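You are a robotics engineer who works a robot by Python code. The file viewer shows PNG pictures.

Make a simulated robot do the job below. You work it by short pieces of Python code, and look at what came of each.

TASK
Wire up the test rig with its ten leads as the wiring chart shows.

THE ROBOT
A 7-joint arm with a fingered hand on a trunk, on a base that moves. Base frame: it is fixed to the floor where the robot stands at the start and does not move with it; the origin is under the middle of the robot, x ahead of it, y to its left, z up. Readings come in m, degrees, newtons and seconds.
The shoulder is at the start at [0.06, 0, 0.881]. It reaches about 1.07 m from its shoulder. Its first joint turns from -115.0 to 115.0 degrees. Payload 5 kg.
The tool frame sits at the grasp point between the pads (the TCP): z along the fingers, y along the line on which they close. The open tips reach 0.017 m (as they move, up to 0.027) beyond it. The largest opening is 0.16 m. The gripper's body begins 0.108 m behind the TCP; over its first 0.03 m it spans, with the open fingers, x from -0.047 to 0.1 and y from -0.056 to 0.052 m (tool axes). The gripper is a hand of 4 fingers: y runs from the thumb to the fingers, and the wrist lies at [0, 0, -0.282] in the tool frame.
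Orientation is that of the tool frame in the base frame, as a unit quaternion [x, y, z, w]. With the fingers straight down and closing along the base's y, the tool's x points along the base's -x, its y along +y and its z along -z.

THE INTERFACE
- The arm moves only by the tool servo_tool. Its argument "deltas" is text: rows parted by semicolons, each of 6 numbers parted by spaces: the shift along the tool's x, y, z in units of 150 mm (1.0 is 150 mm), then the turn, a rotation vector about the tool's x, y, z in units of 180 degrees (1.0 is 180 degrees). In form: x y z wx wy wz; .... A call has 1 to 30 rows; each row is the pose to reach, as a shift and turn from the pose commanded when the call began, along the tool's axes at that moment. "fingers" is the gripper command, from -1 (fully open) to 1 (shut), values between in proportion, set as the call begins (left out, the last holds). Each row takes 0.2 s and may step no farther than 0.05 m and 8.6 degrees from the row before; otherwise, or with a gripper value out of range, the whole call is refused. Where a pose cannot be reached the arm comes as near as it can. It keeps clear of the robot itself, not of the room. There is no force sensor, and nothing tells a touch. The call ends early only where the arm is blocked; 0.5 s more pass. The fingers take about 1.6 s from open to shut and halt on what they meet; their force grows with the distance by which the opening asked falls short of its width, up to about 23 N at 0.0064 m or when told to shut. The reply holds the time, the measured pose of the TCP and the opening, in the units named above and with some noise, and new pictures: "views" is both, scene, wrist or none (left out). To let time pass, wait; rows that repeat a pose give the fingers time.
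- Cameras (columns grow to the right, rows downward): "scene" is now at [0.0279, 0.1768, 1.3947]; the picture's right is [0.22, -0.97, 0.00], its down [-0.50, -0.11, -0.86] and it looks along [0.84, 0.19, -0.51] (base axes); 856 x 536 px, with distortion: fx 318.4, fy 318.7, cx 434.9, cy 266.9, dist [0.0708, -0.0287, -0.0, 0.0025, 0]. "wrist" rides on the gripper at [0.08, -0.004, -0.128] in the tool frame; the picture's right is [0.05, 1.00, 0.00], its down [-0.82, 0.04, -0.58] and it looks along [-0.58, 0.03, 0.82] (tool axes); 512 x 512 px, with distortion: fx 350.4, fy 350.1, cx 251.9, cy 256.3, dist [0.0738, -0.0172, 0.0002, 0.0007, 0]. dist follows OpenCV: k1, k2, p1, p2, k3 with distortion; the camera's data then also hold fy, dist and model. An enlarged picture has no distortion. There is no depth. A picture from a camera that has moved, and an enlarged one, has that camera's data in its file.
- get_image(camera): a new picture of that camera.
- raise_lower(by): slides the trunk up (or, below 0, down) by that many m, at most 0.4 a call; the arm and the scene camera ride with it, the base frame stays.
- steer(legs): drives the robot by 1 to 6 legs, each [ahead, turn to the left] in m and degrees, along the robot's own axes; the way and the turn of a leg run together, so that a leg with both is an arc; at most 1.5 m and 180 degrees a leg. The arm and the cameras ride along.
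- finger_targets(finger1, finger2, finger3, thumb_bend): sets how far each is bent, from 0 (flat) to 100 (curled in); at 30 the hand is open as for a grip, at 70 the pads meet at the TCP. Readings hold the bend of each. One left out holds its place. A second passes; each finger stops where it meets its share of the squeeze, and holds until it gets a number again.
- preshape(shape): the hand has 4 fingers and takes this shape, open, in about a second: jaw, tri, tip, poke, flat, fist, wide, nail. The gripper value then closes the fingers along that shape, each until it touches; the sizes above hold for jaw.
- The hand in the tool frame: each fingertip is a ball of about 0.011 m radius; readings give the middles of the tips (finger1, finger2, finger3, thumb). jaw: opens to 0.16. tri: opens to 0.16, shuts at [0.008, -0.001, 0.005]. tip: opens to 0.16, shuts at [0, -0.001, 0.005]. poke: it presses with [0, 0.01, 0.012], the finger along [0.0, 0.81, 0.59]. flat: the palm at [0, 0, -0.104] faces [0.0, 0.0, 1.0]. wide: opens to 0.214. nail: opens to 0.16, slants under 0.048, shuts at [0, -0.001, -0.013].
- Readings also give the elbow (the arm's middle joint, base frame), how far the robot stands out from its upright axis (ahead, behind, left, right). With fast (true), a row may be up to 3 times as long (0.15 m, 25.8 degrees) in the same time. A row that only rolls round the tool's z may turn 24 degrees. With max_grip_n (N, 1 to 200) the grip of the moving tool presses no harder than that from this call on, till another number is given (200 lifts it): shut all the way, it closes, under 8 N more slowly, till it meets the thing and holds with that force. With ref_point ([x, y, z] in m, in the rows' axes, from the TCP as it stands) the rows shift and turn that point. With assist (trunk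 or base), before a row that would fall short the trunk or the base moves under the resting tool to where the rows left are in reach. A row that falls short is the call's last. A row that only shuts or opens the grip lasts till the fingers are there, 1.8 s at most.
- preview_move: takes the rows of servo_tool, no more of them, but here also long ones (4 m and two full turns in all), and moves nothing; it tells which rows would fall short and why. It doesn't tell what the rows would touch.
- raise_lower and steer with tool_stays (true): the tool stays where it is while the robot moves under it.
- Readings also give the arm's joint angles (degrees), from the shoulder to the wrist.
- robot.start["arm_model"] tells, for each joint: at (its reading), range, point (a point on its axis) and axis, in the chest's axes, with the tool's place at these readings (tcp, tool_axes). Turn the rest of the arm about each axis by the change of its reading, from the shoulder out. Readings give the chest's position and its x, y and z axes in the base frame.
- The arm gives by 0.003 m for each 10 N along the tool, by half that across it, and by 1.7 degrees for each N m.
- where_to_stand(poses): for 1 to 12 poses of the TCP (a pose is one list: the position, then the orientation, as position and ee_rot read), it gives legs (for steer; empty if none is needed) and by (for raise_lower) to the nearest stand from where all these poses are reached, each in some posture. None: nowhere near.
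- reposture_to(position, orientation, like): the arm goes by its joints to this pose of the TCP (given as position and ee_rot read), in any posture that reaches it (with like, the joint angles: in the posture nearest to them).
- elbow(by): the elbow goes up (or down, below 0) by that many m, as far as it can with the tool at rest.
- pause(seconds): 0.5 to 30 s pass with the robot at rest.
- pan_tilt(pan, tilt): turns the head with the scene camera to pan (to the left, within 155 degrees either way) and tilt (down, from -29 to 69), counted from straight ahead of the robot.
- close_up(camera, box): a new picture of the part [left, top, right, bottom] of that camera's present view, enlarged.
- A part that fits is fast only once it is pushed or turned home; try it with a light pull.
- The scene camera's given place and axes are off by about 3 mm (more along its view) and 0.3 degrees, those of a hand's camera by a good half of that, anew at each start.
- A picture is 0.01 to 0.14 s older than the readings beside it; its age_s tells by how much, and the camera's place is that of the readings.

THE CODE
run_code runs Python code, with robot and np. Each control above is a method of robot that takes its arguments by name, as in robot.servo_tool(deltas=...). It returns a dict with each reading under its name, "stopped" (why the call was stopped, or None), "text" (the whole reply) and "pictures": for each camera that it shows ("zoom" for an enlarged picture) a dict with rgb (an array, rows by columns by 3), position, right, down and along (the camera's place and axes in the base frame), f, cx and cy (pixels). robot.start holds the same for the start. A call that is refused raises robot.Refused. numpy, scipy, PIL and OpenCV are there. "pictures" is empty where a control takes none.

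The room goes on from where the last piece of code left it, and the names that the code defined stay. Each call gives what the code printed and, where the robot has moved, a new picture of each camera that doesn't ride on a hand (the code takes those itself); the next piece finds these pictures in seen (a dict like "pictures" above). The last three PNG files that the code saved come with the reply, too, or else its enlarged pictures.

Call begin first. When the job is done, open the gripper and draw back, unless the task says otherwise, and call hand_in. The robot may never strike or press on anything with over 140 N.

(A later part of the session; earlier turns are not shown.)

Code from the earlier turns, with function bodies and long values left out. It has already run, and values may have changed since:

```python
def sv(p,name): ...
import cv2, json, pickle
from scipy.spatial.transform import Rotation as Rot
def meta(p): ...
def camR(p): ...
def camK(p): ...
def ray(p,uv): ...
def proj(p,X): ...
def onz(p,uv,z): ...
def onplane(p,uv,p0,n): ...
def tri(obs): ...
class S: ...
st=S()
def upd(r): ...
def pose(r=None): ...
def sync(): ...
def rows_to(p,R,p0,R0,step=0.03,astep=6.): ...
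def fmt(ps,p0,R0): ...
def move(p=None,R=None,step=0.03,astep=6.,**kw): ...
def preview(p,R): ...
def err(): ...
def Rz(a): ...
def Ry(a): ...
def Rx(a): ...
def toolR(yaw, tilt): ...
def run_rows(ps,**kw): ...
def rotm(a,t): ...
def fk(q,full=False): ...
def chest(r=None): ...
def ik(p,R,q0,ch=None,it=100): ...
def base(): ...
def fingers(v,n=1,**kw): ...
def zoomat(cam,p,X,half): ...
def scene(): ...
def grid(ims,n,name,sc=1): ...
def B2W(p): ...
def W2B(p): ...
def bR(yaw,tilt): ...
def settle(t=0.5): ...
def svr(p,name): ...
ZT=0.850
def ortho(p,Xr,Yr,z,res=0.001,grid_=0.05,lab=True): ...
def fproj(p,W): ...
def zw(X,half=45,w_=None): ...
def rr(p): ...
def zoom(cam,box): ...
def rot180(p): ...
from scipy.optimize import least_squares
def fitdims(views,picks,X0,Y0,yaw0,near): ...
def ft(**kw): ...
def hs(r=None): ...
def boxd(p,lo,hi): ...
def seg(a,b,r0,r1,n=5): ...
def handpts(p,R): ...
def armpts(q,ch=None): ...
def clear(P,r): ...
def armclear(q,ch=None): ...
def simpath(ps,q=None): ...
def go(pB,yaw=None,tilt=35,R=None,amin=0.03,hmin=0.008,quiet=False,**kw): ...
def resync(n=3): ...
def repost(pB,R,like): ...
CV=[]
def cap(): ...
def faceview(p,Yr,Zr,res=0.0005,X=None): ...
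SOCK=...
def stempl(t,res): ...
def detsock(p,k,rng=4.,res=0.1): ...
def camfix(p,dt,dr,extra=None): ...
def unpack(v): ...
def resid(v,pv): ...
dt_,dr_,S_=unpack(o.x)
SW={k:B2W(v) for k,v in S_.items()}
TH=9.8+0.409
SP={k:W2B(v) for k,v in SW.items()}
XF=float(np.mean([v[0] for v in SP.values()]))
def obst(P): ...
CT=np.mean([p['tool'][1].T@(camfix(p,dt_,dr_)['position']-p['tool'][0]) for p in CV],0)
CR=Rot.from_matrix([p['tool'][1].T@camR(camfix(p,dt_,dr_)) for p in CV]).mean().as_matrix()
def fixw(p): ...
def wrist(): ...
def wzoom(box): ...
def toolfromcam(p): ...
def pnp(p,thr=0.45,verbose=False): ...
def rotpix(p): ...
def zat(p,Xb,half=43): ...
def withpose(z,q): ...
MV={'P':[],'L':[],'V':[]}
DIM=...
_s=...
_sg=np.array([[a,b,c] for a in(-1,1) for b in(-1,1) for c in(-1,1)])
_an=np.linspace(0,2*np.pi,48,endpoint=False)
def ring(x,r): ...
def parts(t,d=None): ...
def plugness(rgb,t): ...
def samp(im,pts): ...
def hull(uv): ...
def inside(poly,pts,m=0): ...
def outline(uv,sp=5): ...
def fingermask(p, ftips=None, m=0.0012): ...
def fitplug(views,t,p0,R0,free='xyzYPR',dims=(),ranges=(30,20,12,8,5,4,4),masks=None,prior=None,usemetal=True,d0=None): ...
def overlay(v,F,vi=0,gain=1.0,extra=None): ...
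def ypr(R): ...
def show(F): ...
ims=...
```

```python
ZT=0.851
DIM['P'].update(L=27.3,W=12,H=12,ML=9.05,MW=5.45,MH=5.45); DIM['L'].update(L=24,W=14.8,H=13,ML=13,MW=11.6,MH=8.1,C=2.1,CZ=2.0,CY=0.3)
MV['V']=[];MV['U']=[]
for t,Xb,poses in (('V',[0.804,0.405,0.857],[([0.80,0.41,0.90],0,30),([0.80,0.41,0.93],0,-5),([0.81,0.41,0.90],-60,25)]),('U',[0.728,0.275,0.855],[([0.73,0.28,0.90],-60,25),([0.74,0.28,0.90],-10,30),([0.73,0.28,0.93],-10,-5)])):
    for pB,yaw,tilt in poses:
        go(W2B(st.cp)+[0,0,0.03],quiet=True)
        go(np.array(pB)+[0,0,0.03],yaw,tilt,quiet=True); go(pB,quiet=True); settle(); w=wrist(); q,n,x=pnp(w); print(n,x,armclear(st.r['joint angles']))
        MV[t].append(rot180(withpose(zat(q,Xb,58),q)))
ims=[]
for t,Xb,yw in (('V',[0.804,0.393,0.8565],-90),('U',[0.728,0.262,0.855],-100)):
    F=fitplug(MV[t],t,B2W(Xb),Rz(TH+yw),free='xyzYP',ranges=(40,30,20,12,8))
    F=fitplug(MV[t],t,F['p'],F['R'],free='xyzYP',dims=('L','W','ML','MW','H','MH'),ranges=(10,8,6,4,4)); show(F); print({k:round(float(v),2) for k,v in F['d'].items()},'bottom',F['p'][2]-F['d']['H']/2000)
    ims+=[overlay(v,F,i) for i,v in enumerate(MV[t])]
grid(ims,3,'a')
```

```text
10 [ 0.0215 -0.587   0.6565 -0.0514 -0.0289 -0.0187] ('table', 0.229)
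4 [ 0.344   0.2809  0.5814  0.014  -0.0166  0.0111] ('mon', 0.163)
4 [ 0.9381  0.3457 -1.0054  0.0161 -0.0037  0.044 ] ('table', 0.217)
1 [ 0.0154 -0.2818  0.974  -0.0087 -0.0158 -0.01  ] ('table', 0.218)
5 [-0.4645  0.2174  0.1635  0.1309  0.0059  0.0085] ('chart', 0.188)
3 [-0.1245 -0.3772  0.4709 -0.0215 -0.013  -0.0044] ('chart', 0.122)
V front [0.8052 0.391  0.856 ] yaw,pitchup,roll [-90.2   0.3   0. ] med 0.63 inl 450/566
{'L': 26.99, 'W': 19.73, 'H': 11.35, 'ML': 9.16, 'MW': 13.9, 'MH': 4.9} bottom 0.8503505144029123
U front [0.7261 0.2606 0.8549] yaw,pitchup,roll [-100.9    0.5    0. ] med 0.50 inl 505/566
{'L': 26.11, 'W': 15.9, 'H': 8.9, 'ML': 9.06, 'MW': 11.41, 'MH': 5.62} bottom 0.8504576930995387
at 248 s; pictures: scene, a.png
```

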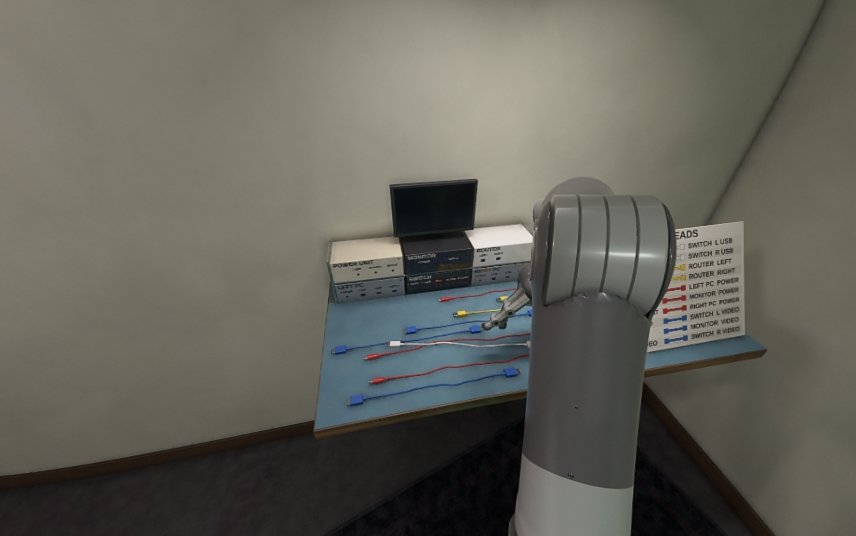

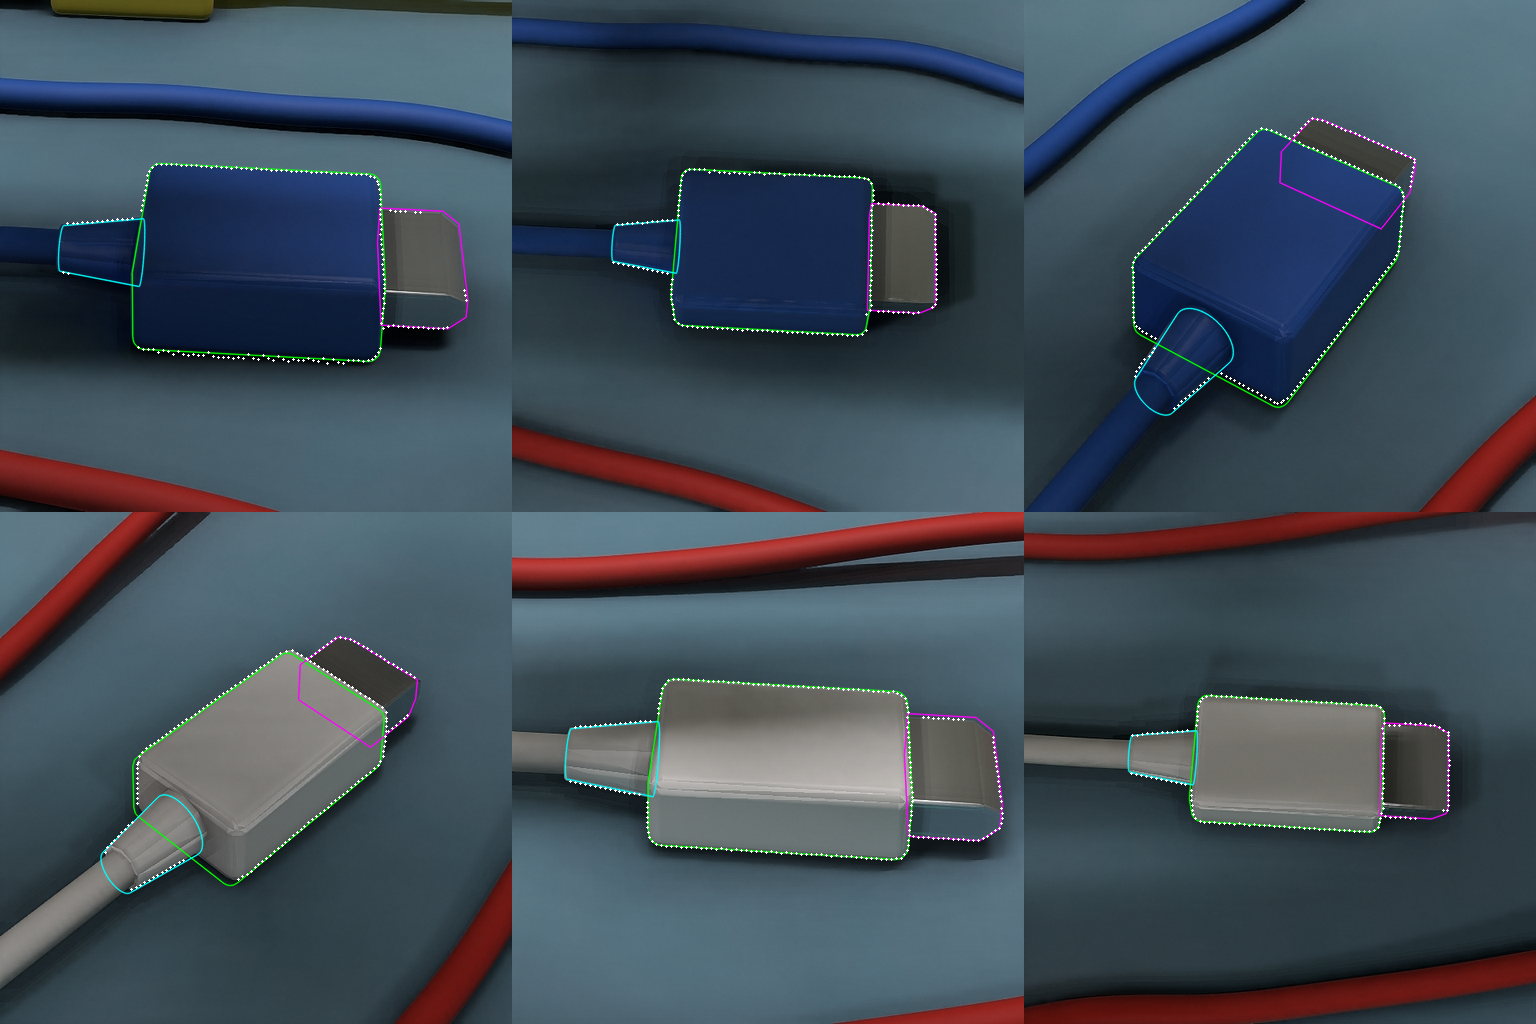

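```python
ZT=0.8507
DIM['V'].update(L=27,W=19.9,H=11,ML=9.1,MW=14,MH=4.6); DIM['U'].update(L=26,W=16,H=8.7,ML=9.05,MW=11.9,MH=4.7)
TILT=33; ZG=0.8685
def grasp_tcp(F,g,tilt=None,z=None):
    tilt=TILT if tilt is None else tilt
    a=Rz(-TH)@F['R'][:,0]; yaw=np.degrees(np.arctan2(a[1],a[0])); a=np.array([np.cos(np.radians(yaw)),np.sin(np.radians(yaw)),0])
    p=W2B(F['p'])-a*(g/1000+0.005*np.sin(np.radians(tilt))); p[2]=ZG if z is None else z
    return p,yaw
def guess(t,X,Y,yaw): return dict(t=t,p=B2W([X,Y,ZT+DIM[t]['H']/2000]),R=Rz(TH+yaw),d=DIM[t])
def look(F,half=60,free='xyY',ranges=(40,30,20,12,8,5,4),usepnp=True,**kw):
    settle(); w=wrist(); q=pnp(w)[0] if usepnp else w
    cen=F['p']-F['R'][:,0]*0.012
    z=rot180(withpose(zat(q,W2B(cen),half),q)); z['raw']=q
    G=fitplug([z],F['t'],F['p'],F['R'],free=free,ranges=ranges,masks=[fingermask(z)],**kw); G['view']=z; G['w']=q; show(G)
    return G
def hover(F,g=18,dz=0.03,tilt=None,**kw):
    p,yaw=grasp_tcp(F,g,tilt); return go(p+[0,0,dz],yaw,TILT if tilt is None else tilt,**kw)
go([0.76,0.32,0.97],-45,25)
ft(finger1=0,finger3=100,finger2=60,thumb_bend=60); settle(3); hs()
F=guess('V',0.838,0.203,-90)
go([0.83,0.24,0.95],-90,33); hover(F)
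F=look(F); grid([overlay(F['view'],F),rr(F['w'])],2,'a')
```

```text
at [0.7613 0.3188 0.9715] q [ -4.   5. -18. 115. -29.  47. -60.] arm ('chart', 0.258) err [ 1.3 -1.2  1.5]
w 0.1488 bend [0.0, 60.0, 100.0, 60.0] [[0.0306, 0.1265, -0.0177], [0.0002, 0.0316, 0.0069], [-0.0297, -0.0255, -0.0521], [0.0006, -0.0334, 0.0041]]
at [0.8293 0.2392 0.9515] q [ -8.  30. -26.  89. -41.  67. -21.] arm ('rig', 0.159) err [-0.7 -0.8  1.5]
at [0.8362 0.2237 0.8996] q [ -6.  34. -26.  90. -39.  61. -18.] arm ('rig', 0.122) err [-1.8  0.   1.1]
V front [0.8365 0.2038 0.8562] yaw,pitchup,roll [-89.9  -0.    0. ] med 0.36 inl 170/173
at 259 s; pictures: scene, a.png
```

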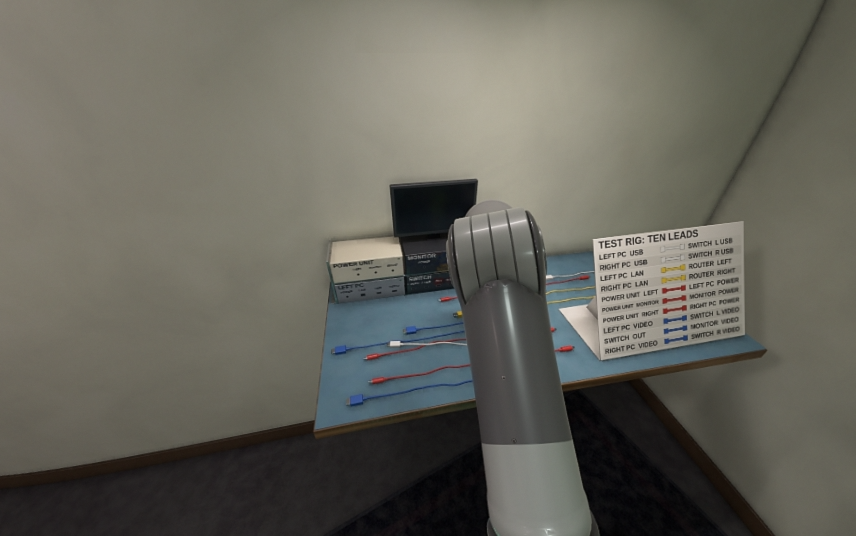

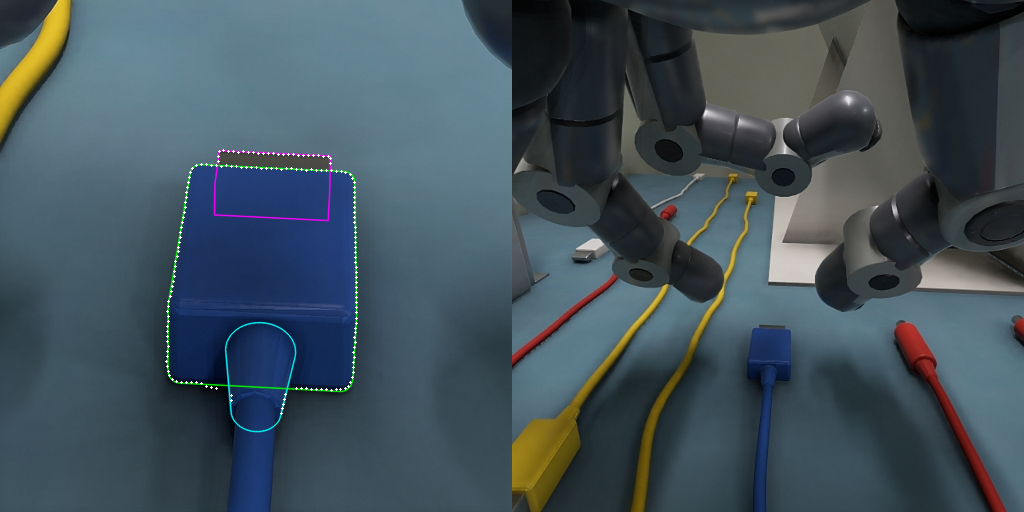

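```python
def held(F0,half=50,ranges=(30,20,12,8,5,4,4),usepnp=True,**kw):
    # F0: pose guess in the world; full 6-dof fit
    G=look(F0,half,free='xyzYPR' if F0['t']!='P' else 'xyzYP',ranges=ranges,usepnp=usepnp,**kw)
    t,R=toolfromcam(G['w']); G['tp']=R.T@(G['p']-t); G['tR']=R.T@G['R']; G['tool']=(t,R)
    f_=np.array(st.r['fingertips']); c=(f_[1]+f_[3])/2
    print('  pinch centre in plug frame mm',np.round(G['tR'].T@(c-G['tp'])*1000,1),'tips y',f_[1,1],f_[3,1])
    return G
def carry(F):
    G=dict(F); G['p']=st.cp+st.cR@F['tp']; G['R']=st.cR@F['tR']; return G
def attach(F):
    G=dict(F); G['tp']=st.cR.T@(F['p']-st.cp); G['tR']=st.cR.T@F['R']; return G
ft(finger2=63,thumb_bend=62.5)
p,yaw=grasp_tcp(F,18); go(p+[0,0,0.008],yaw,TILT,hmin=-0.01); go(p,hmin=-0.01,step=0.004)
F1=look(F,50)
r=ft(finger2=70,thumb_bend=70); settle(1); hs()
F2=held(F1)
H=attach(F2)
go(p+[0,0,0.015],step=0.004,hmin=-0.01); hs()
F3=held(carry(H))
grid([overlay(f['view'],f,gain=1.5) for f in(F1,F2,F3)],3,'a')
```

```text
at [0.8375 0.2247 0.8775] q [ -6.  36. -25.  91. -39.  58. -15.] arm ('rig', 0.114) err [1.  0.2 1. ]
at [0.837  0.2233 0.8698] q [ -6.  36. -25.  91. -38.  57. -15.] arm ('rig', 0.111) err [ 0.5 -1.2  1.3]
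V front [0.836  0.2019 0.8562] yaw,pitchup,roll [-89.4  -0.    0. ] med 0.52 inl 136/193
w 0.1409 bend [0.0, 69.0, 100.0, 67.0] [[0.0306, 0.1265, -0.0177], [0.0, 0.0111, 0.0064], [-0.0297, -0.0255, -0.0521], [0.0002, -0.0237, 0.0068]]
V front [0.8367 0.2177 0.8626] yaw,pitchup,roll [-81.3  -5.5   5.3] med 0.18 inl 60/62
  pinch centre in plug frame mm [-3.1 -4.5  3.3] tips y 0.0111 -0.0237
at [0.8371 0.2242 0.8843] q [ -6.  35. -25.  91. -39.  59. -16.] arm ('rig', 0.116) err [ 0.6 -0.3  0.8]
w 0.1348 bend [0.0, 70.0, 100.0, 70.0] [[0.0306, 0.1265, -0.0177], [0.0004, 0.0122, 0.006], [-0.0297, -0.0255, -0.0521], [-0.0004, -0.0187, 0.0065]]
Traceback (most recent call last):
  File "code40", line 4, in held
    G=look(F0,half,free='xyzYPR' if F0['t']!='P' else 'xyzYP',ranges=ranges,usepnp=usepnp,**kw)
  File "code39", line 15, in look
    G=fitplug([z],F['t'],F['p'],F['R'],free=free,ranges=ranges,masks=[fingermask(z)],**kw); G['view']=z; G['w']=q; show(G)
  File "code37", line 86, in fitplug
    o=least_squares(f,x,loss='soft_l1' if rg>10 else 'cauchy',f_scale=max(1,rg/5),diff_step=None); x=o.x
  File "code37", line 85, in f
    return np.r_[np.concatenate(out),pr,x*0.01]
                 ~~~~~~~~~~~~~~^^^^^
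ValueError: need at least one array to concatenate
at 267 s; pictures: scene, 341_zoom.png, 346_zoom.png, 350_zoom.png
```

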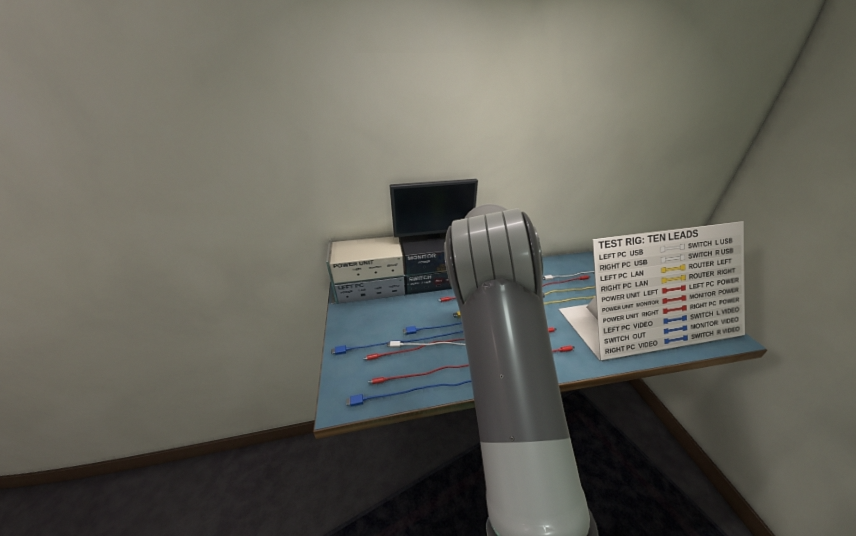

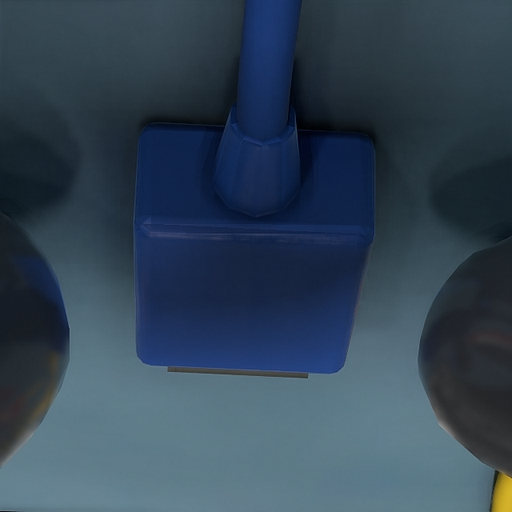

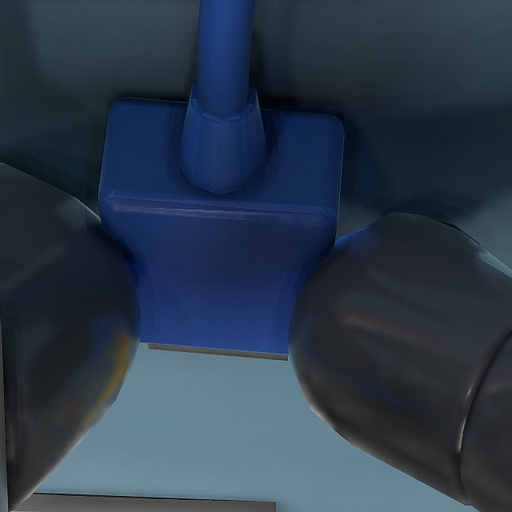

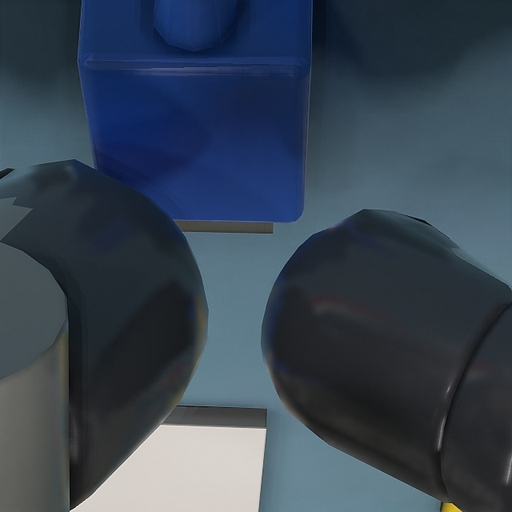

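```python
def look(F,half=60,free='xyY',ranges=(40,30,20,12,8,5,4),usepnp=True,mask=True,**kw):
    settle(); w=wrist(); q=pnp(w)[0] if usepnp else w
    cen=F['p']-F['R'][:,0]*0.012
    z=rot180(withpose(zat(q,W2B(cen),half),q)); z['raw']=q
    try:
        G=fitplug([z],F['t'],F['p'],F['R'],free=free,ranges=ranges,masks=[fingermask(z) if mask else None],**kw)
    except Exception as e:
        print('fit failed',e); G=dict(F); G.update(med=9,inl=0,n=0,C=[])
    G['view']=z; G['w']=q; show(G)
    return G
def val(wd): return 1-2*wd/0.16
go([0.836,0.225,0.93],-90,15)
upd(robot.preshape(shape='nail')); fingers(val(0.030)); hs()
go([0.836,0.218,0.89],-90,0)
F=look(F,mask=False)
p,yaw=grasp_tcp(F,14,0,0.857); go(p+[0,0,0.008],yaw,0,hmin=-0.03,step=0.008)
for z in (0.857,0.855,0.8535,0.852):
    p[2]=z; go(p,hmin=-0.03,step=0.004); hs()
F1=look(F,55,mask=False)
fingers(1,3,max_grip_n=5); hs()
F2=look(F1,55,mask=False,free='xyzYPR')
go(p+[0,0,0.02],hmin=-0.03,step=0.004); hs()
F2['p']=F2['p']+[0,0,0.02]; F3=look(F2,55,mask=False,free='xyzYPR')
grid([f['view'] for f in(F1,F2,F3)],3,'a')
```

```text
at [0.837  0.2251 0.9302] q [  8.  32. -17.  80. -26.  74. -41.] arm ('chart', 0.126) err [1.  0.1 0.2]
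w 0.0312 bend [2.0, 68.0, 1.0, 53.0] [[0.0298, 0.1228, -0.0132], [-0.0001, 0.0258, -0.0118], [-0.0298, 0.1245, -0.0147], [0.0007, -0.0285, -0.0134]]
at [0.8351 0.2172 0.8908] q [ 19.  38. -11.  75. -16.  80. -54.] arm ('chart', 0.043) err [-0.9 -0.8  0.8]
V front [0.831  0.2033 0.8562] yaw,pitchup,roll [-87.2  -0.    0. ] med 0.48 inl 194/201
Traceback (most recent call last):
  File "code41", line 17, in <module>
    p,yaw=grasp_tcp(F,14,0,0.857); go(p+[0,0,0.008],yaw,0,hmin=-0.03,step=0.008)
                                   ~~^^^^^^^^^^^^^^^^^^^^^^^^^^^^^^^^^^^^^^^^^^^
  File "code28", line 15, in go
    raise RuntimeError(f'path refused: ikerr {e:.3f} arm {a} hand {h} q {q.round(0)}')
RuntimeError: path refused: ikerr 0.000 arm ('chart', 0.029) hand ('table', -0.002) q [ 20.  38. -11.  77. -15.  77. -56.]
at 274 s; pictures: scene, 358_zoom.png
```

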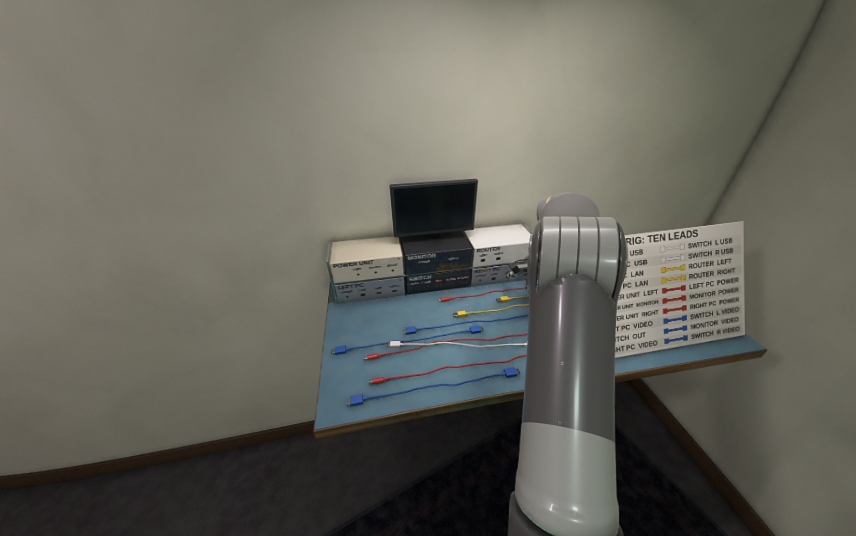

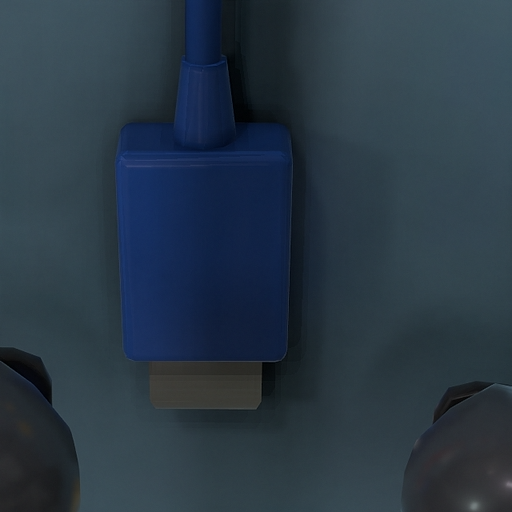

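```python
go([0.834,0.225,0.92],-88,20)
upd(robot.preshape(shape='tip')); fingers(val(0.030)); hs()
hover(F,tilt=30,dz=0.02,hmin=-0.02)
F=look(F)
p,yaw=grasp_tcp(F,18,30,0.8675); go(p+[0,0,0.006],yaw,30,hmin=-0.03,step=0.008); go(p,hmin=-0.03,step=0.003); hs()
F1=look(F,55,mask=False)
fingers(1,3,max_grip_n=5); hs(); settle(1); hs()
F2=look(F1,55,free='xyzYPR')
go(p+[0,0,0.012],hmin=-0.03,step=0.004); hs()
F2['p']=F2['p']+[0,0,0.011]; F3=look(F2,55,free='xyzYPR')
grid([f['view'] for f in(F1,F2,F3)],3,'a')
```

```text
at [0.8335 0.2234 0.9217] q [  5.  31. -19.  85. -29.  68. -36.] arm ('chart', 0.136) err [-0.5 -1.6  1.7]
w 0.0309 bend [4.0, 64.0, 2.0, 62.0] [[0.03, 0.1209, -0.0108], [0.0001, 0.0232, 0.0059], [-0.0298, 0.1245, -0.0147], [0.0002, -0.0292, 0.0036]]
at [0.8294 0.2246 0.8883] q [ -3.  33. -24.  92. -36.  58. -21.] arm ('rig', 0.132) err [-0.6  0.9 -0.2]
V front [0.832  0.205  0.8562] yaw,pitchup,roll [-87.2  -0.    0. ] med 0.50 inl 172/178
at [0.8302 0.224  0.8745] q [ -3.  34. -24.  93. -36.  56. -19.] arm ('rig', 0.126) err [-0.7 -1.4  1. ]
at [0.831  0.2253 0.8701] q [ -3.  34. -24.  93. -36.  55. -19.] arm ('rig', 0.124) err [ 0.  -0.2  2.6]
w 0.03 bend [1.0, 63.0, 1.0, 63.0] [[0.0304, 0.1252, -0.015], [0.0003, 0.0256, 0.0057], [-0.0298, 0.1245, -0.0147], [0.0007, -0.0283, 0.004]]
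V front [0.8304 0.2016 0.8562] yaw,pitchup,roll [-87.  -0.   0.] med 0.45 inl 113/182
w 0.0136 bend [13.0, 67.0, 19.0, 66.0] [[0.0297, 0.1106, -0.0041], [0.0004, 0.0165, 0.0061], [-0.0299, 0.104, -0.001], [-0.0004, -0.0198, 0.0045]]
w 0.0135 bend [15.0, 67.0, 22.0, 66.0] [[0.0302, 0.11, -0.0027], [0.0004, 0.0165, 0.0061], [-0.03, 0.0996, 0.0019], [-0.0004, -0.0198, 0.0045]]
V front [0.8304 0.2055 0.8568] yaw,pitchup,roll [-89.6  -0.4  -0. ] med 0.02 inl 102/104
at [0.8304 0.2242 0.8785] q [ -3.  34. -24.  93. -36.  57. -20.] arm ('rig', 0.127) err [-0.6 -1.3 -1. ]
w 0.0038 bend [11.0, 70.0, 12.0, 69.0] [[0.0305, 0.1159, -0.0069], [0.0009, 0.0113, 0.0062], [-0.0302, 0.1143, -0.0072], [0.0, -0.013, 0.0042]]
V front [0.8234 0.2237 0.8792] yaw,pitchup,roll [-105.6   38.3  -34.1] med 0.19 inl 22/22
at 288 s; pictures: scene, a.png
```

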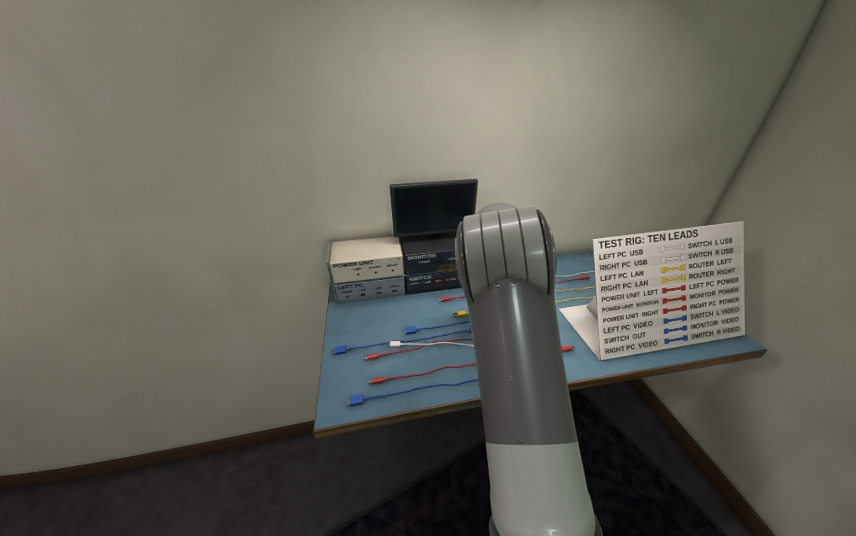

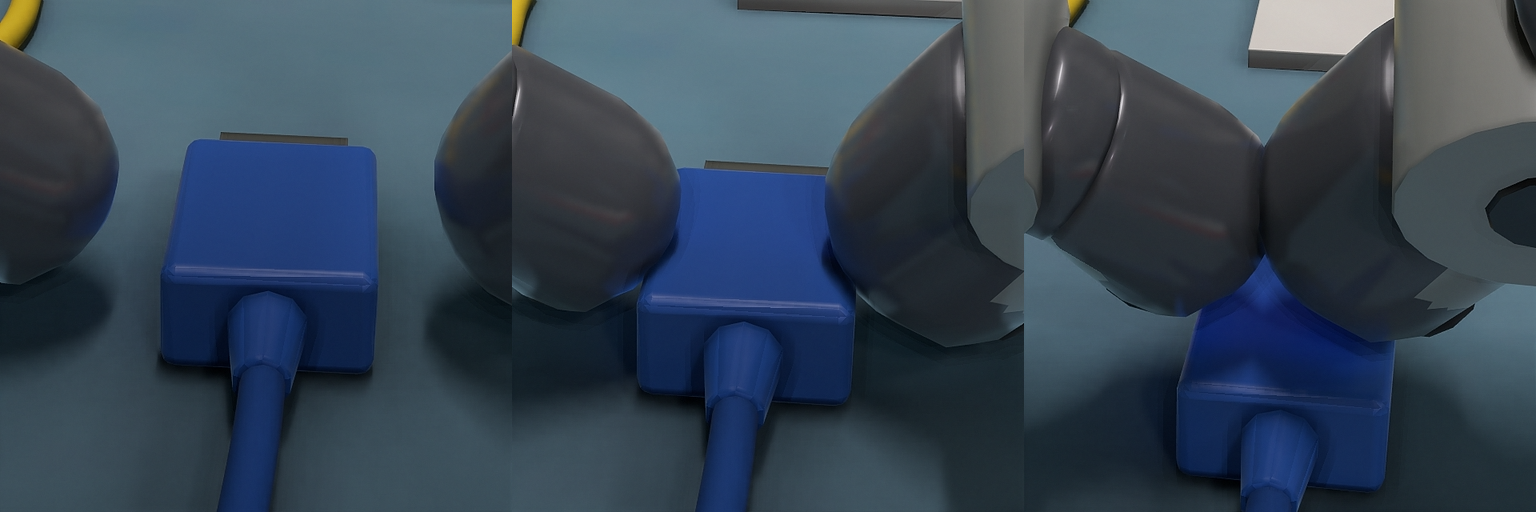

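```python
for f in(F1,F2,F3):
    t,R=toolfromcam(f['w']); print(W2B(t),np.degrees(Rot.from_matrix(R@st.cR.T).as_rotvec()))
fingers(val(0.032),max_grip_n=200); hs()
F=look(guess('V',0.831,0.205,-88))
p,yaw=grasp_tcp(F,16,30,0.8675)
out=[]
for z in (0.874,0.870,0.868,0.866,0.864,0.862):
    p[2]=z; go(p,yaw,30,hmin=-0.03,step=0.003,quiet=True); settle(); w=wrist(); t,R=toolfromcam(w); print(z,W2B(t)-p,np.degrees(Rot.from_matrix(st.cR.T@R).as_rotvec())); hs()
    if z in(0.874,0.868,0.862): out.append(rr(wzoom([190,160,330,300])))
grid(out,3,'a')
```

```text
[0.8302 0.2235 0.8706] [-0.3059  0.1781 -0.0475]
[0.8319 0.2239 0.8699] [-0.0475 -0.5967 -0.0872]
[0.832  0.2242 0.8792] [-0.0973  0.1255  0.0361]
w 0.0311 bend [2.0, 62.0, 3.0, 62.0] [[0.0293, 0.1241, -0.0143], [-0.0005, 0.0276, 0.0075], [-0.0304, 0.1212, -0.0123], [-0.0001, -0.0293, 0.0043]]
V front [0.8276 0.2053 0.8562] yaw,pitchup,roll [-90.9  -0.    0. ] med 0.35 inl 173/174
0.874 [ 0.0014 -0.0016  0.0009] [-0.0688 -0.1177 -0.199 ]
w 0.0314 bend [2.0, 62.0, 2.0, 62.0] [[0.0293, 0.1241, -0.0143], [-0.0005, 0.0276, 0.0075], [-0.0298, 0.1245, -0.0146], [-0.0001, -0.0293, 0.0043]]
0.87 [ 0.0018 -0.0017  0.0012] [ 0.0369 -0.2509 -0.26  ]
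w 0.0314 bend [2.0, 62.0, 2.0, 62.0] [[0.0293, 0.1241, -0.0143], [-0.0005, 0.0276, 0.0075], [-0.0298, 0.1245, -0.0146], [-0.0001, -0.0293, 0.0043]]
0.868 [ 0.0002 -0.0014  0.0018] [ 0.162  -0.2197 -0.2507]
w 0.0316 bend [2.0, 62.0, 2.0, 62.0] [[0.0293, 0.1241, -0.0143], [-0.0005, 0.0276, 0.0075], [-0.0298, 0.1245, -0.0146], [0.0007, -0.0287, 0.0035]]
0.866 [ 0.0002 -0.0013  0.0037] [ 0.2823 -0.2832 -0.3034]
w 0.031 bend [2.0, 62.0, 2.0, 62.0] [[0.0293, 0.1241, -0.0143], [-0.0005, 0.0276, 0.0075], [-0.0298, 0.1245, -0.0146], [-0.0005, -0.0275, 0.0046]]
0.864 [ 0.0006 -0.0028  0.0052] [ 0.2838 -0.391  -0.3562]
w 0.0309 bend [2.0, 62.0, 2.0, 62.0] [[0.0293, 0.1241, -0.0143], [-0.0005, 0.0276, 0.0075], [-0.0298, 0.1245, -0.0146], [-0.0005, -0.0275, 0.0046]]
0.862 [ 0.0009 -0.0028  0.0071] [ 0.3759 -0.4798 -0.5031]
w 0.0317 bend [2.0, 62.0, 2.0, 62.0] [[0.0293, 0.1241, -0.0143], [0.0003, 0.026, 0.006], [-0.0298, 0.1245, -0.0146], [-0.0003, -0.0289, 0.0038]]
at 296 s; pictures: scene, a.png
```

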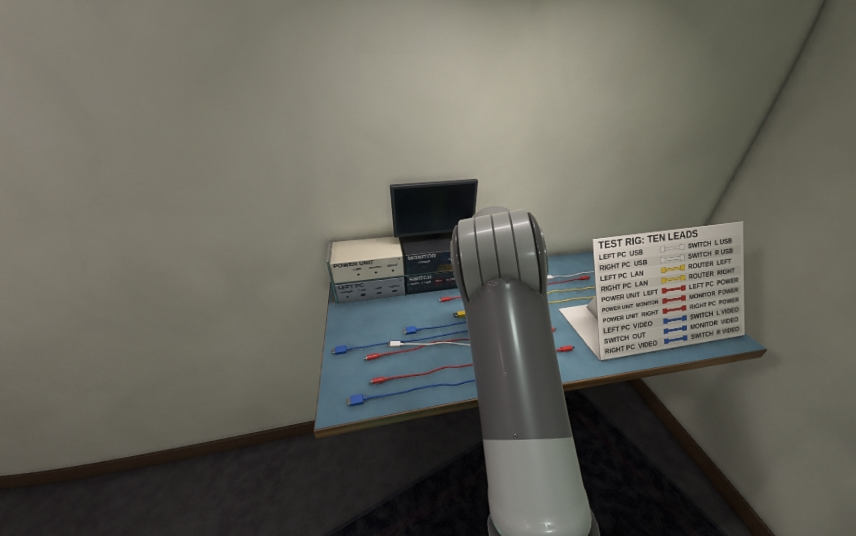

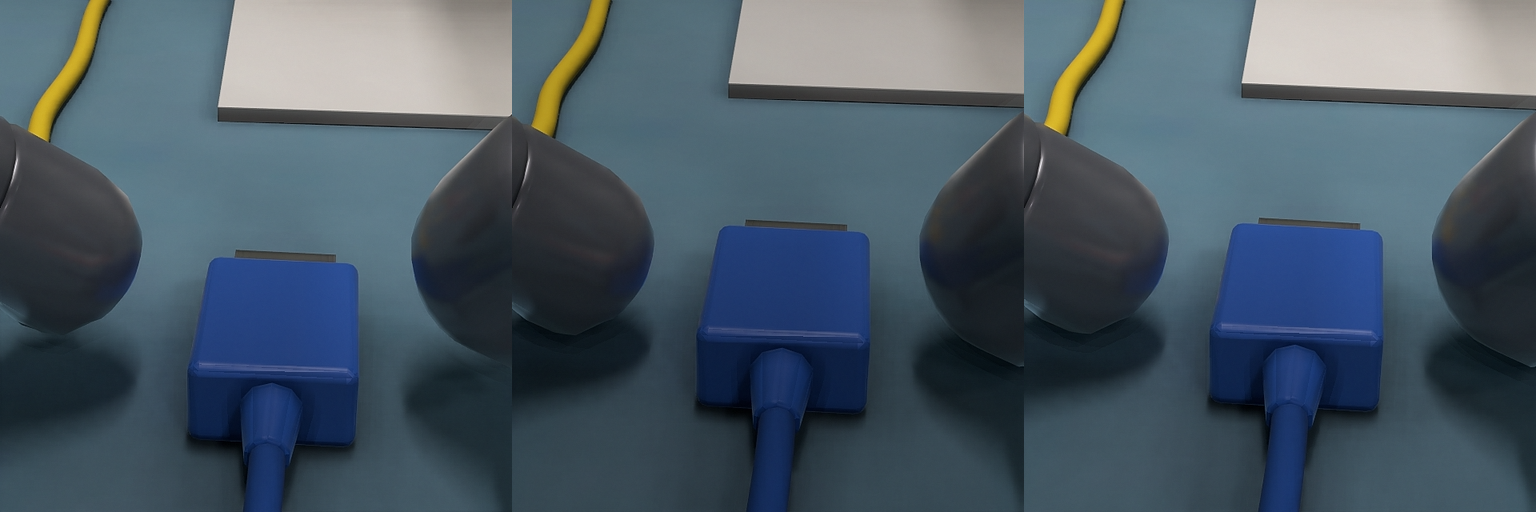

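```python
go([0.83,0.225,0.93],hmin=-0.03,step=0.01)
go([0.70,0.37,0.95],-90,5)
upd(robot.preshape(shape='nail')); fingers(val(0.030)); hs()
go([0.654,0.365,0.885],-90,0,hmin=-0.03)
F=look(guess('V',0.654,0.35,-90),mask=False)
p,yaw=grasp_tcp(F,14,0,0.857); go(p+[0,0,0.008],yaw,0,hmin=-0.03,step=0.008)
for z in (0.857,0.855,0.8535,0.852):
    p[2]=z; go(p,hmin=-0.03,step=0.004); hs()
def wz(box=(190,160,330,300)): return rr(wzoom(box))
o1=wz((190,190,330,330))
fingers(1,3,max_grip_n=5); hs()
o2=wz((190,190,330,330))
go(p+[0,0,0.02],hmin=-0.03,step=0.006); hs()
o3=wz((190,190,330,330))
grid([o1,o2,o3],3,'a')
```

```text
at [0.8292 0.2244 0.9317] q [ -4.  31. -25.  88. -38.  66. -24.] arm ('rig', 0.148) err [-0.8 -0.6  1.7]
at [0.7004 0.3712 0.9509] q [ -3.   8. -18. 111. -23.  71. -33.] arm ('chart', 0.246) err [0.4 1.2 0.9]
w 0.0319 bend [1.0, 68.0, 1.0, 52.0] [[0.0298, 0.1236, -0.0137], [-0.0003, 0.0259, -0.0123], [-0.0307, 0.1235, -0.0142], [0.0, -0.0294, -0.0139]]
at [0.6552 0.3643 0.8864] q [  1.   8. -19. 121. -13.  60. -39.] arm ('chart', 0.222) err [ 1.2 -0.7  1.4]
V front [0.6553 0.3501 0.8562] yaw,pitchup,roll [-89.7  -0.    0. ] med 0.49 inl 167/187
at [0.6558 0.3629 0.8662] q [  2.  10. -19. 122. -11.  57. -38.] arm ('chart', 0.214) err [ 0.5 -1.2  1.2]
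at [0.6559 0.3635 0.8584] q [  2.  11. -19. 122. -10.  55. -38.] arm ('chart', 0.211) err [ 0.6 -0.6  1.4]
w 0.0316 bend [1.0, 68.0, 1.0, 53.0] [[0.0298, 0.1236, -0.0137], [-0.0003, 0.0259, -0.0123], [-0.0307, 0.1235, -0.0142], [0.0003, -0.0269, -0.0138]]
at [0.6552 0.3636 0.856 ] q [  2.  11. -19. 123. -10.  55. -38.] arm ('table', 0.21) err [-0.1 -0.5  1. ]
w 0.0316 bend [1.0, 68.0, 1.0, 53.0] [[0.0298, 0.1236, -0.0137], [-0.0003, 0.0259, -0.0123], [-0.0307, 0.1235, -0.0142], [0.0003, -0.0269, -0.0138]]
at [0.6564 0.3632 0.8549] q [  2.  11. -19. 123. -10.  55. -38.] arm ('table', 0.209) err [ 1.1 -0.9  1.4]
w 0.0316 bend [1.0, 68.0, 1.0, 53.0] [[0.0298, 0.1236, -0.0137], [-0.0003, 0.0259, -0.0123], [-0.0307, 0.1235, -0.0142], [0.0003, -0.0269, -0.0138]]
at [0.6557 0.3644 0.8523] q [  2.  11. -19. 123. -10.  54. -38.] arm ('table', 0.207) err [0.4 0.3 0.3]
w 0.0316 bend [1.0, 68.0, 1.0, 53.0] [[0.0298, 0.1236, -0.0137], [-0.0003, 0.0259, -0.0123], [-0.0307, 0.1235, -0.0142], [0.0003, -0.0269, -0.0138]]
w 0.0129 bend [10.0, 73.0, 15.0, 56.0] [[0.03, 0.1133, -0.0055], [0.0, 0.0151, -0.0114], [-0.03, 0.1104, -0.0027], [0.0001, -0.0208, -0.0142]]
at [0.6566 0.3643 0.8726] q [  2.   9. -19. 122. -12.  58. -38.] arm ('chart', 0.216) err [1.3 0.2 0.6]
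w 0.0119 bend [14.0, 73.0, 22.0, 57.0] [[0.0301, 0.1089, -0.0017], [0.0, 0.0151, -0.0114], [-0.0302, 0.101, 0.0017], [0.0001, -0.0208, -0.0142]]
at 312 s; pictures: scene, a.png
```

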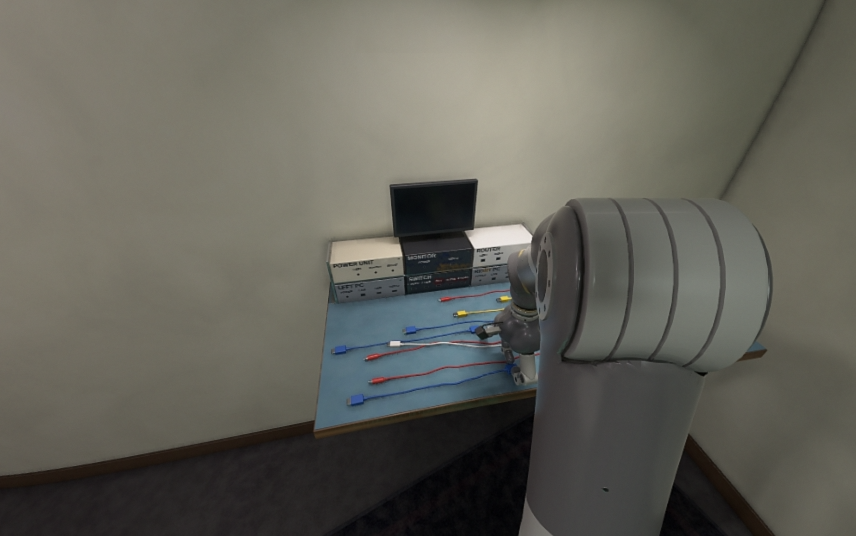

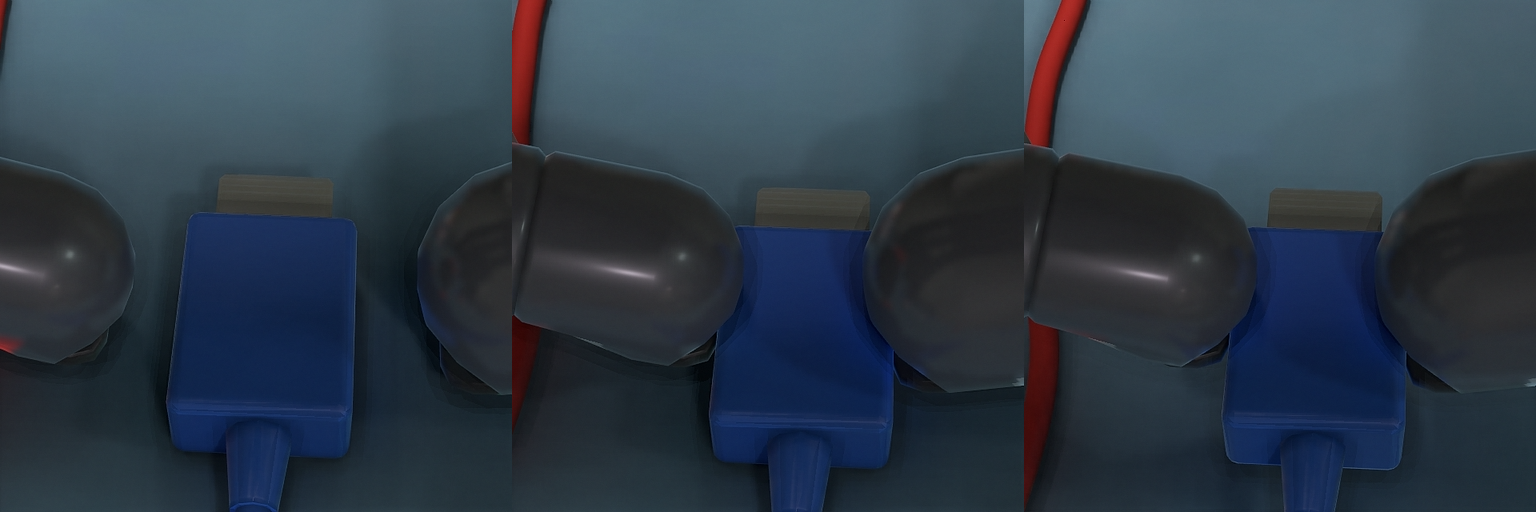

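```python
H=guess('V',0.655,0.351,-90); H['p']=H['p']+[0,0,0.02]
G1=held(H,43)
fingers(1,3,max_grip_n=12); hs()
G2=held(G1,43)
fingers(1,3,max_grip_n=200); hs(); settle(2); hs()
G3=held(G2,43)
grid([overlay(f['view'],f,gain=2.2) for f in(G1,G2,G3)],3,'a')
```

```text
V front [0.6532 0.3509 0.8736] yaw,pitchup,roll [-89.7  -0.9  -0.2] med 0.05 inl 163/164
  pinch centre in plug frame mm [-13.2   0.3  11.6] tips y 0.0151 -0.0208
w 0.0108 bend [19.0, 73.0, 26.0, 57.0] [[0.0301, 0.102, 0.0024], [0.0, 0.0151, -0.0114], [-0.0303, 0.0961, 0.0036], [0.0005, -0.0209, -0.0129]]
V front [0.653  0.3509 0.8731] yaw,pitchup,roll [-89.7  -0.9  -0.3] med 0.21 inl 170/174
  pinch centre in plug frame mm [-13.4   0.3  11.4] tips y 0.0151 -0.0209
w 0.0091 bend [19.0, 73.0, 27.0, 57.0] [[0.0301, 0.102, 0.0024], [0.0, 0.0151, -0.0114], [-0.0303, 0.0953, 0.0041], [0.0005, -0.0205, -0.0129]]
w 0.0091 bend [19.0, 73.0, 27.0, 57.0] [[0.0301, 0.102, 0.0024], [0.0, 0.0151, -0.0114], [-0.0303, 0.0953, 0.0041], [0.0005, -0.0205, -0.0129]]
V front [0.6533 0.3509 0.8725] yaw,pitchup,roll [-89.7  -0.9   1.2] med 0.35 inl 163/170
  pinch centre in plug frame mm [-13.4   0.7  11.9] tips y 0.0151 -0.0205
at 317 s; pictures: scene, a.png
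```

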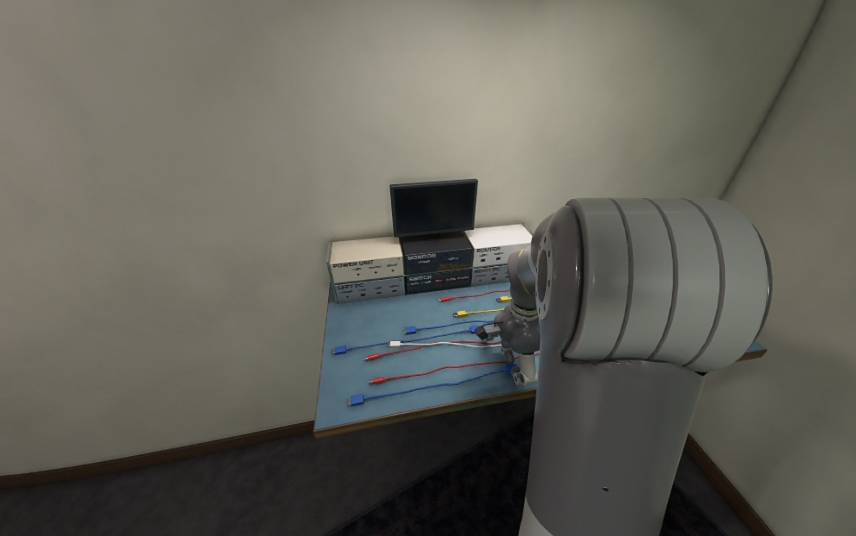

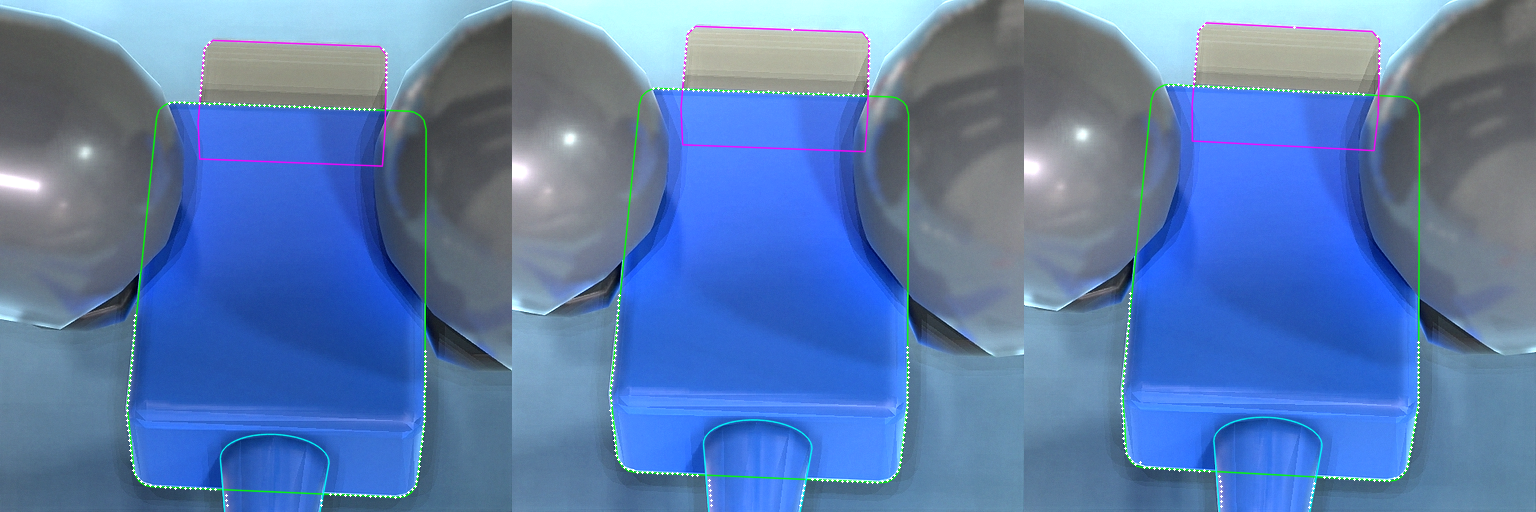

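```python
def flat13():
    r=ft(finger1=0,finger3=0)
    for i in range(4):
        if max(st.r['bend'][0],st.r['bend'][2])<=1.5: break
        settle(0.5)
def held(F0,half=46,ranges=(30,20,12,8,5,4,4),usepnp=True,**kw):
    G=look(F0,half,free='xyzYPR' if F0['t']!='P' else 'xyzYP',ranges=ranges,usepnp=usepnp,**kw)
    t,R=toolfromcam(G['w']); G['tp']=R.T@(G['p']-t); G['tR']=R.T@G['R']; G['tool']=(t,R)
    a=G['tR'][:,0]; G['piv']=np.degrees(np.arctan2(a[2],-a[0]))
    print('  TCP in plug frame mm',np.round(G['tR'].T@(-G['tp'])*1000,1),'pivot %.1f'%G['piv'],'side %.1f'%np.degrees(np.arcsin(a[1])),'roll %.1f'%np.degrees(np.arcsin(G['tR'][1,2])),'w',st.r['gripper_width'])
    return G
def fingermask(p,ftips=None,m=0.001):
    t,R=toolfromcam(p.get('raw',p)); f_=np.array(ftips if ftips is not None else st.r['fingertips']); out=[]
    nail=f_[1,2]<-0.004
    for c,d,r0,r1 in((f_[1],np.array([0,0.027,-0.009]) if nail else np.array([0,0.019,-0.02]),0.0102,0.0125),(f_[3],np.array([0,-0.027,-0.006]) if nail else np.array([0,-0.014,-0.022]),0.0118,0.0145)):
        L=[(c+d*s,r0+(r1-r0)*min(s,1)) for s in np.linspace(0,1.6,7)]
        if nail: L+=[(c+np.array([dx,-np.sign(d[1])*0.002,0.012]),0.003) for dx in(-0.003,0.003)]
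        for X,r in L:
            X=t+R@X; zc=(X-p['position'])@p['along']; out.append((*fproj(p,X)[0],(r+m)*p['f']/zc))
    return np.array(out)
def vtcp(F,g,z=0.851):
    a=Rz(-TH)@F['R'][:,0]; yaw=np.degrees(np.arctan2(a[1],a[0])); a=np.array([np.cos(np.radians(yaw)),np.sin(np.radians(yaw)),0])
    p=W2B(F['p'])-a*g/1000; p[2]=z
    lat=np.array([-a[1],a[0],0]); return p+lat*0.0,yaw
p=W2B(st.cp); p[2]=0.854; go(p,hmin=-0.03,step=0.005)
fingers(val(0.029)); go(p+[0,0,0.02],hmin=-0.03,step=0.008,quiet=True)
F=look(guess('V',0.654,0.351,-90))
p,yaw=vtcp(F,20); go(p+[0,0,0.012],yaw,0,hmin=-0.03,step=0.008,quiet=True); go(p,hmin=-0.03,step=0.004)
fingers(1,3,max_grip_n=5); hs(); H=attach(F)
go(p+[0,0,0.03],hmin=-0.03,step=0.008,quiet=True)
G1=held(carry(H)); flat13(); hs()
G2=held(carry(G1))
grid([overlay(f['view'],f,gain=1.8) for f in(G1,G2)],3,'a')
```

```text
at [0.6551 0.3652 0.8605] q [  2.   9. -19. 124.  -9.  53. -39.] arm ('table', 0.216) err [-0.2  1.1  6.5]
V front [0.6514 0.3483 0.8562] yaw,pitchup,roll [-88.4  -0.    0. ] med 0.46 inl 179/211
at [0.6503 0.3682 0.8521] q [  2.  10. -19. 124. -10.  54. -39.] arm ('table', 0.205) err [-0.6 -0.1  1.1]
w 0.0141 bend [10.0, 73.0, 11.0, 56.0] [[0.0298, 0.1142, -0.0056], [-0.0002, 0.0145, -0.0128], [-0.0301, 0.1117, -0.004], [0.0002, -0.0206, -0.0135]]
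V front [0.6486 0.3491 0.8842] yaw,pitchup,roll [-88.9   0.2  11.3] med 0.22 inl 165/176
  TCP in plug frame mm [-18.6   2.3  -3.3] pivot -0.1 side -0.4 roll -11.2 w 0.0131
w 0.1175 bend [15.0, 73.0, 14.0, 56.0] [[0.0297, 0.1076, -0.0012], [-0.0002, 0.0145, -0.0128], [-0.0303, 0.1103, -0.0031], [0.0002, -0.0206, -0.0135]]
V front [0.6485 0.3492 0.8842] yaw,pitchup,roll [-88.9   0.1  11.3] med 0.13 inl 176/190
  TCP in plug frame mm [-18.5   2.3  -3.3] pivot 0.0 side -0.4 roll -11.3 w 0.1175
at 330 s; pictures: scene, a.png
```

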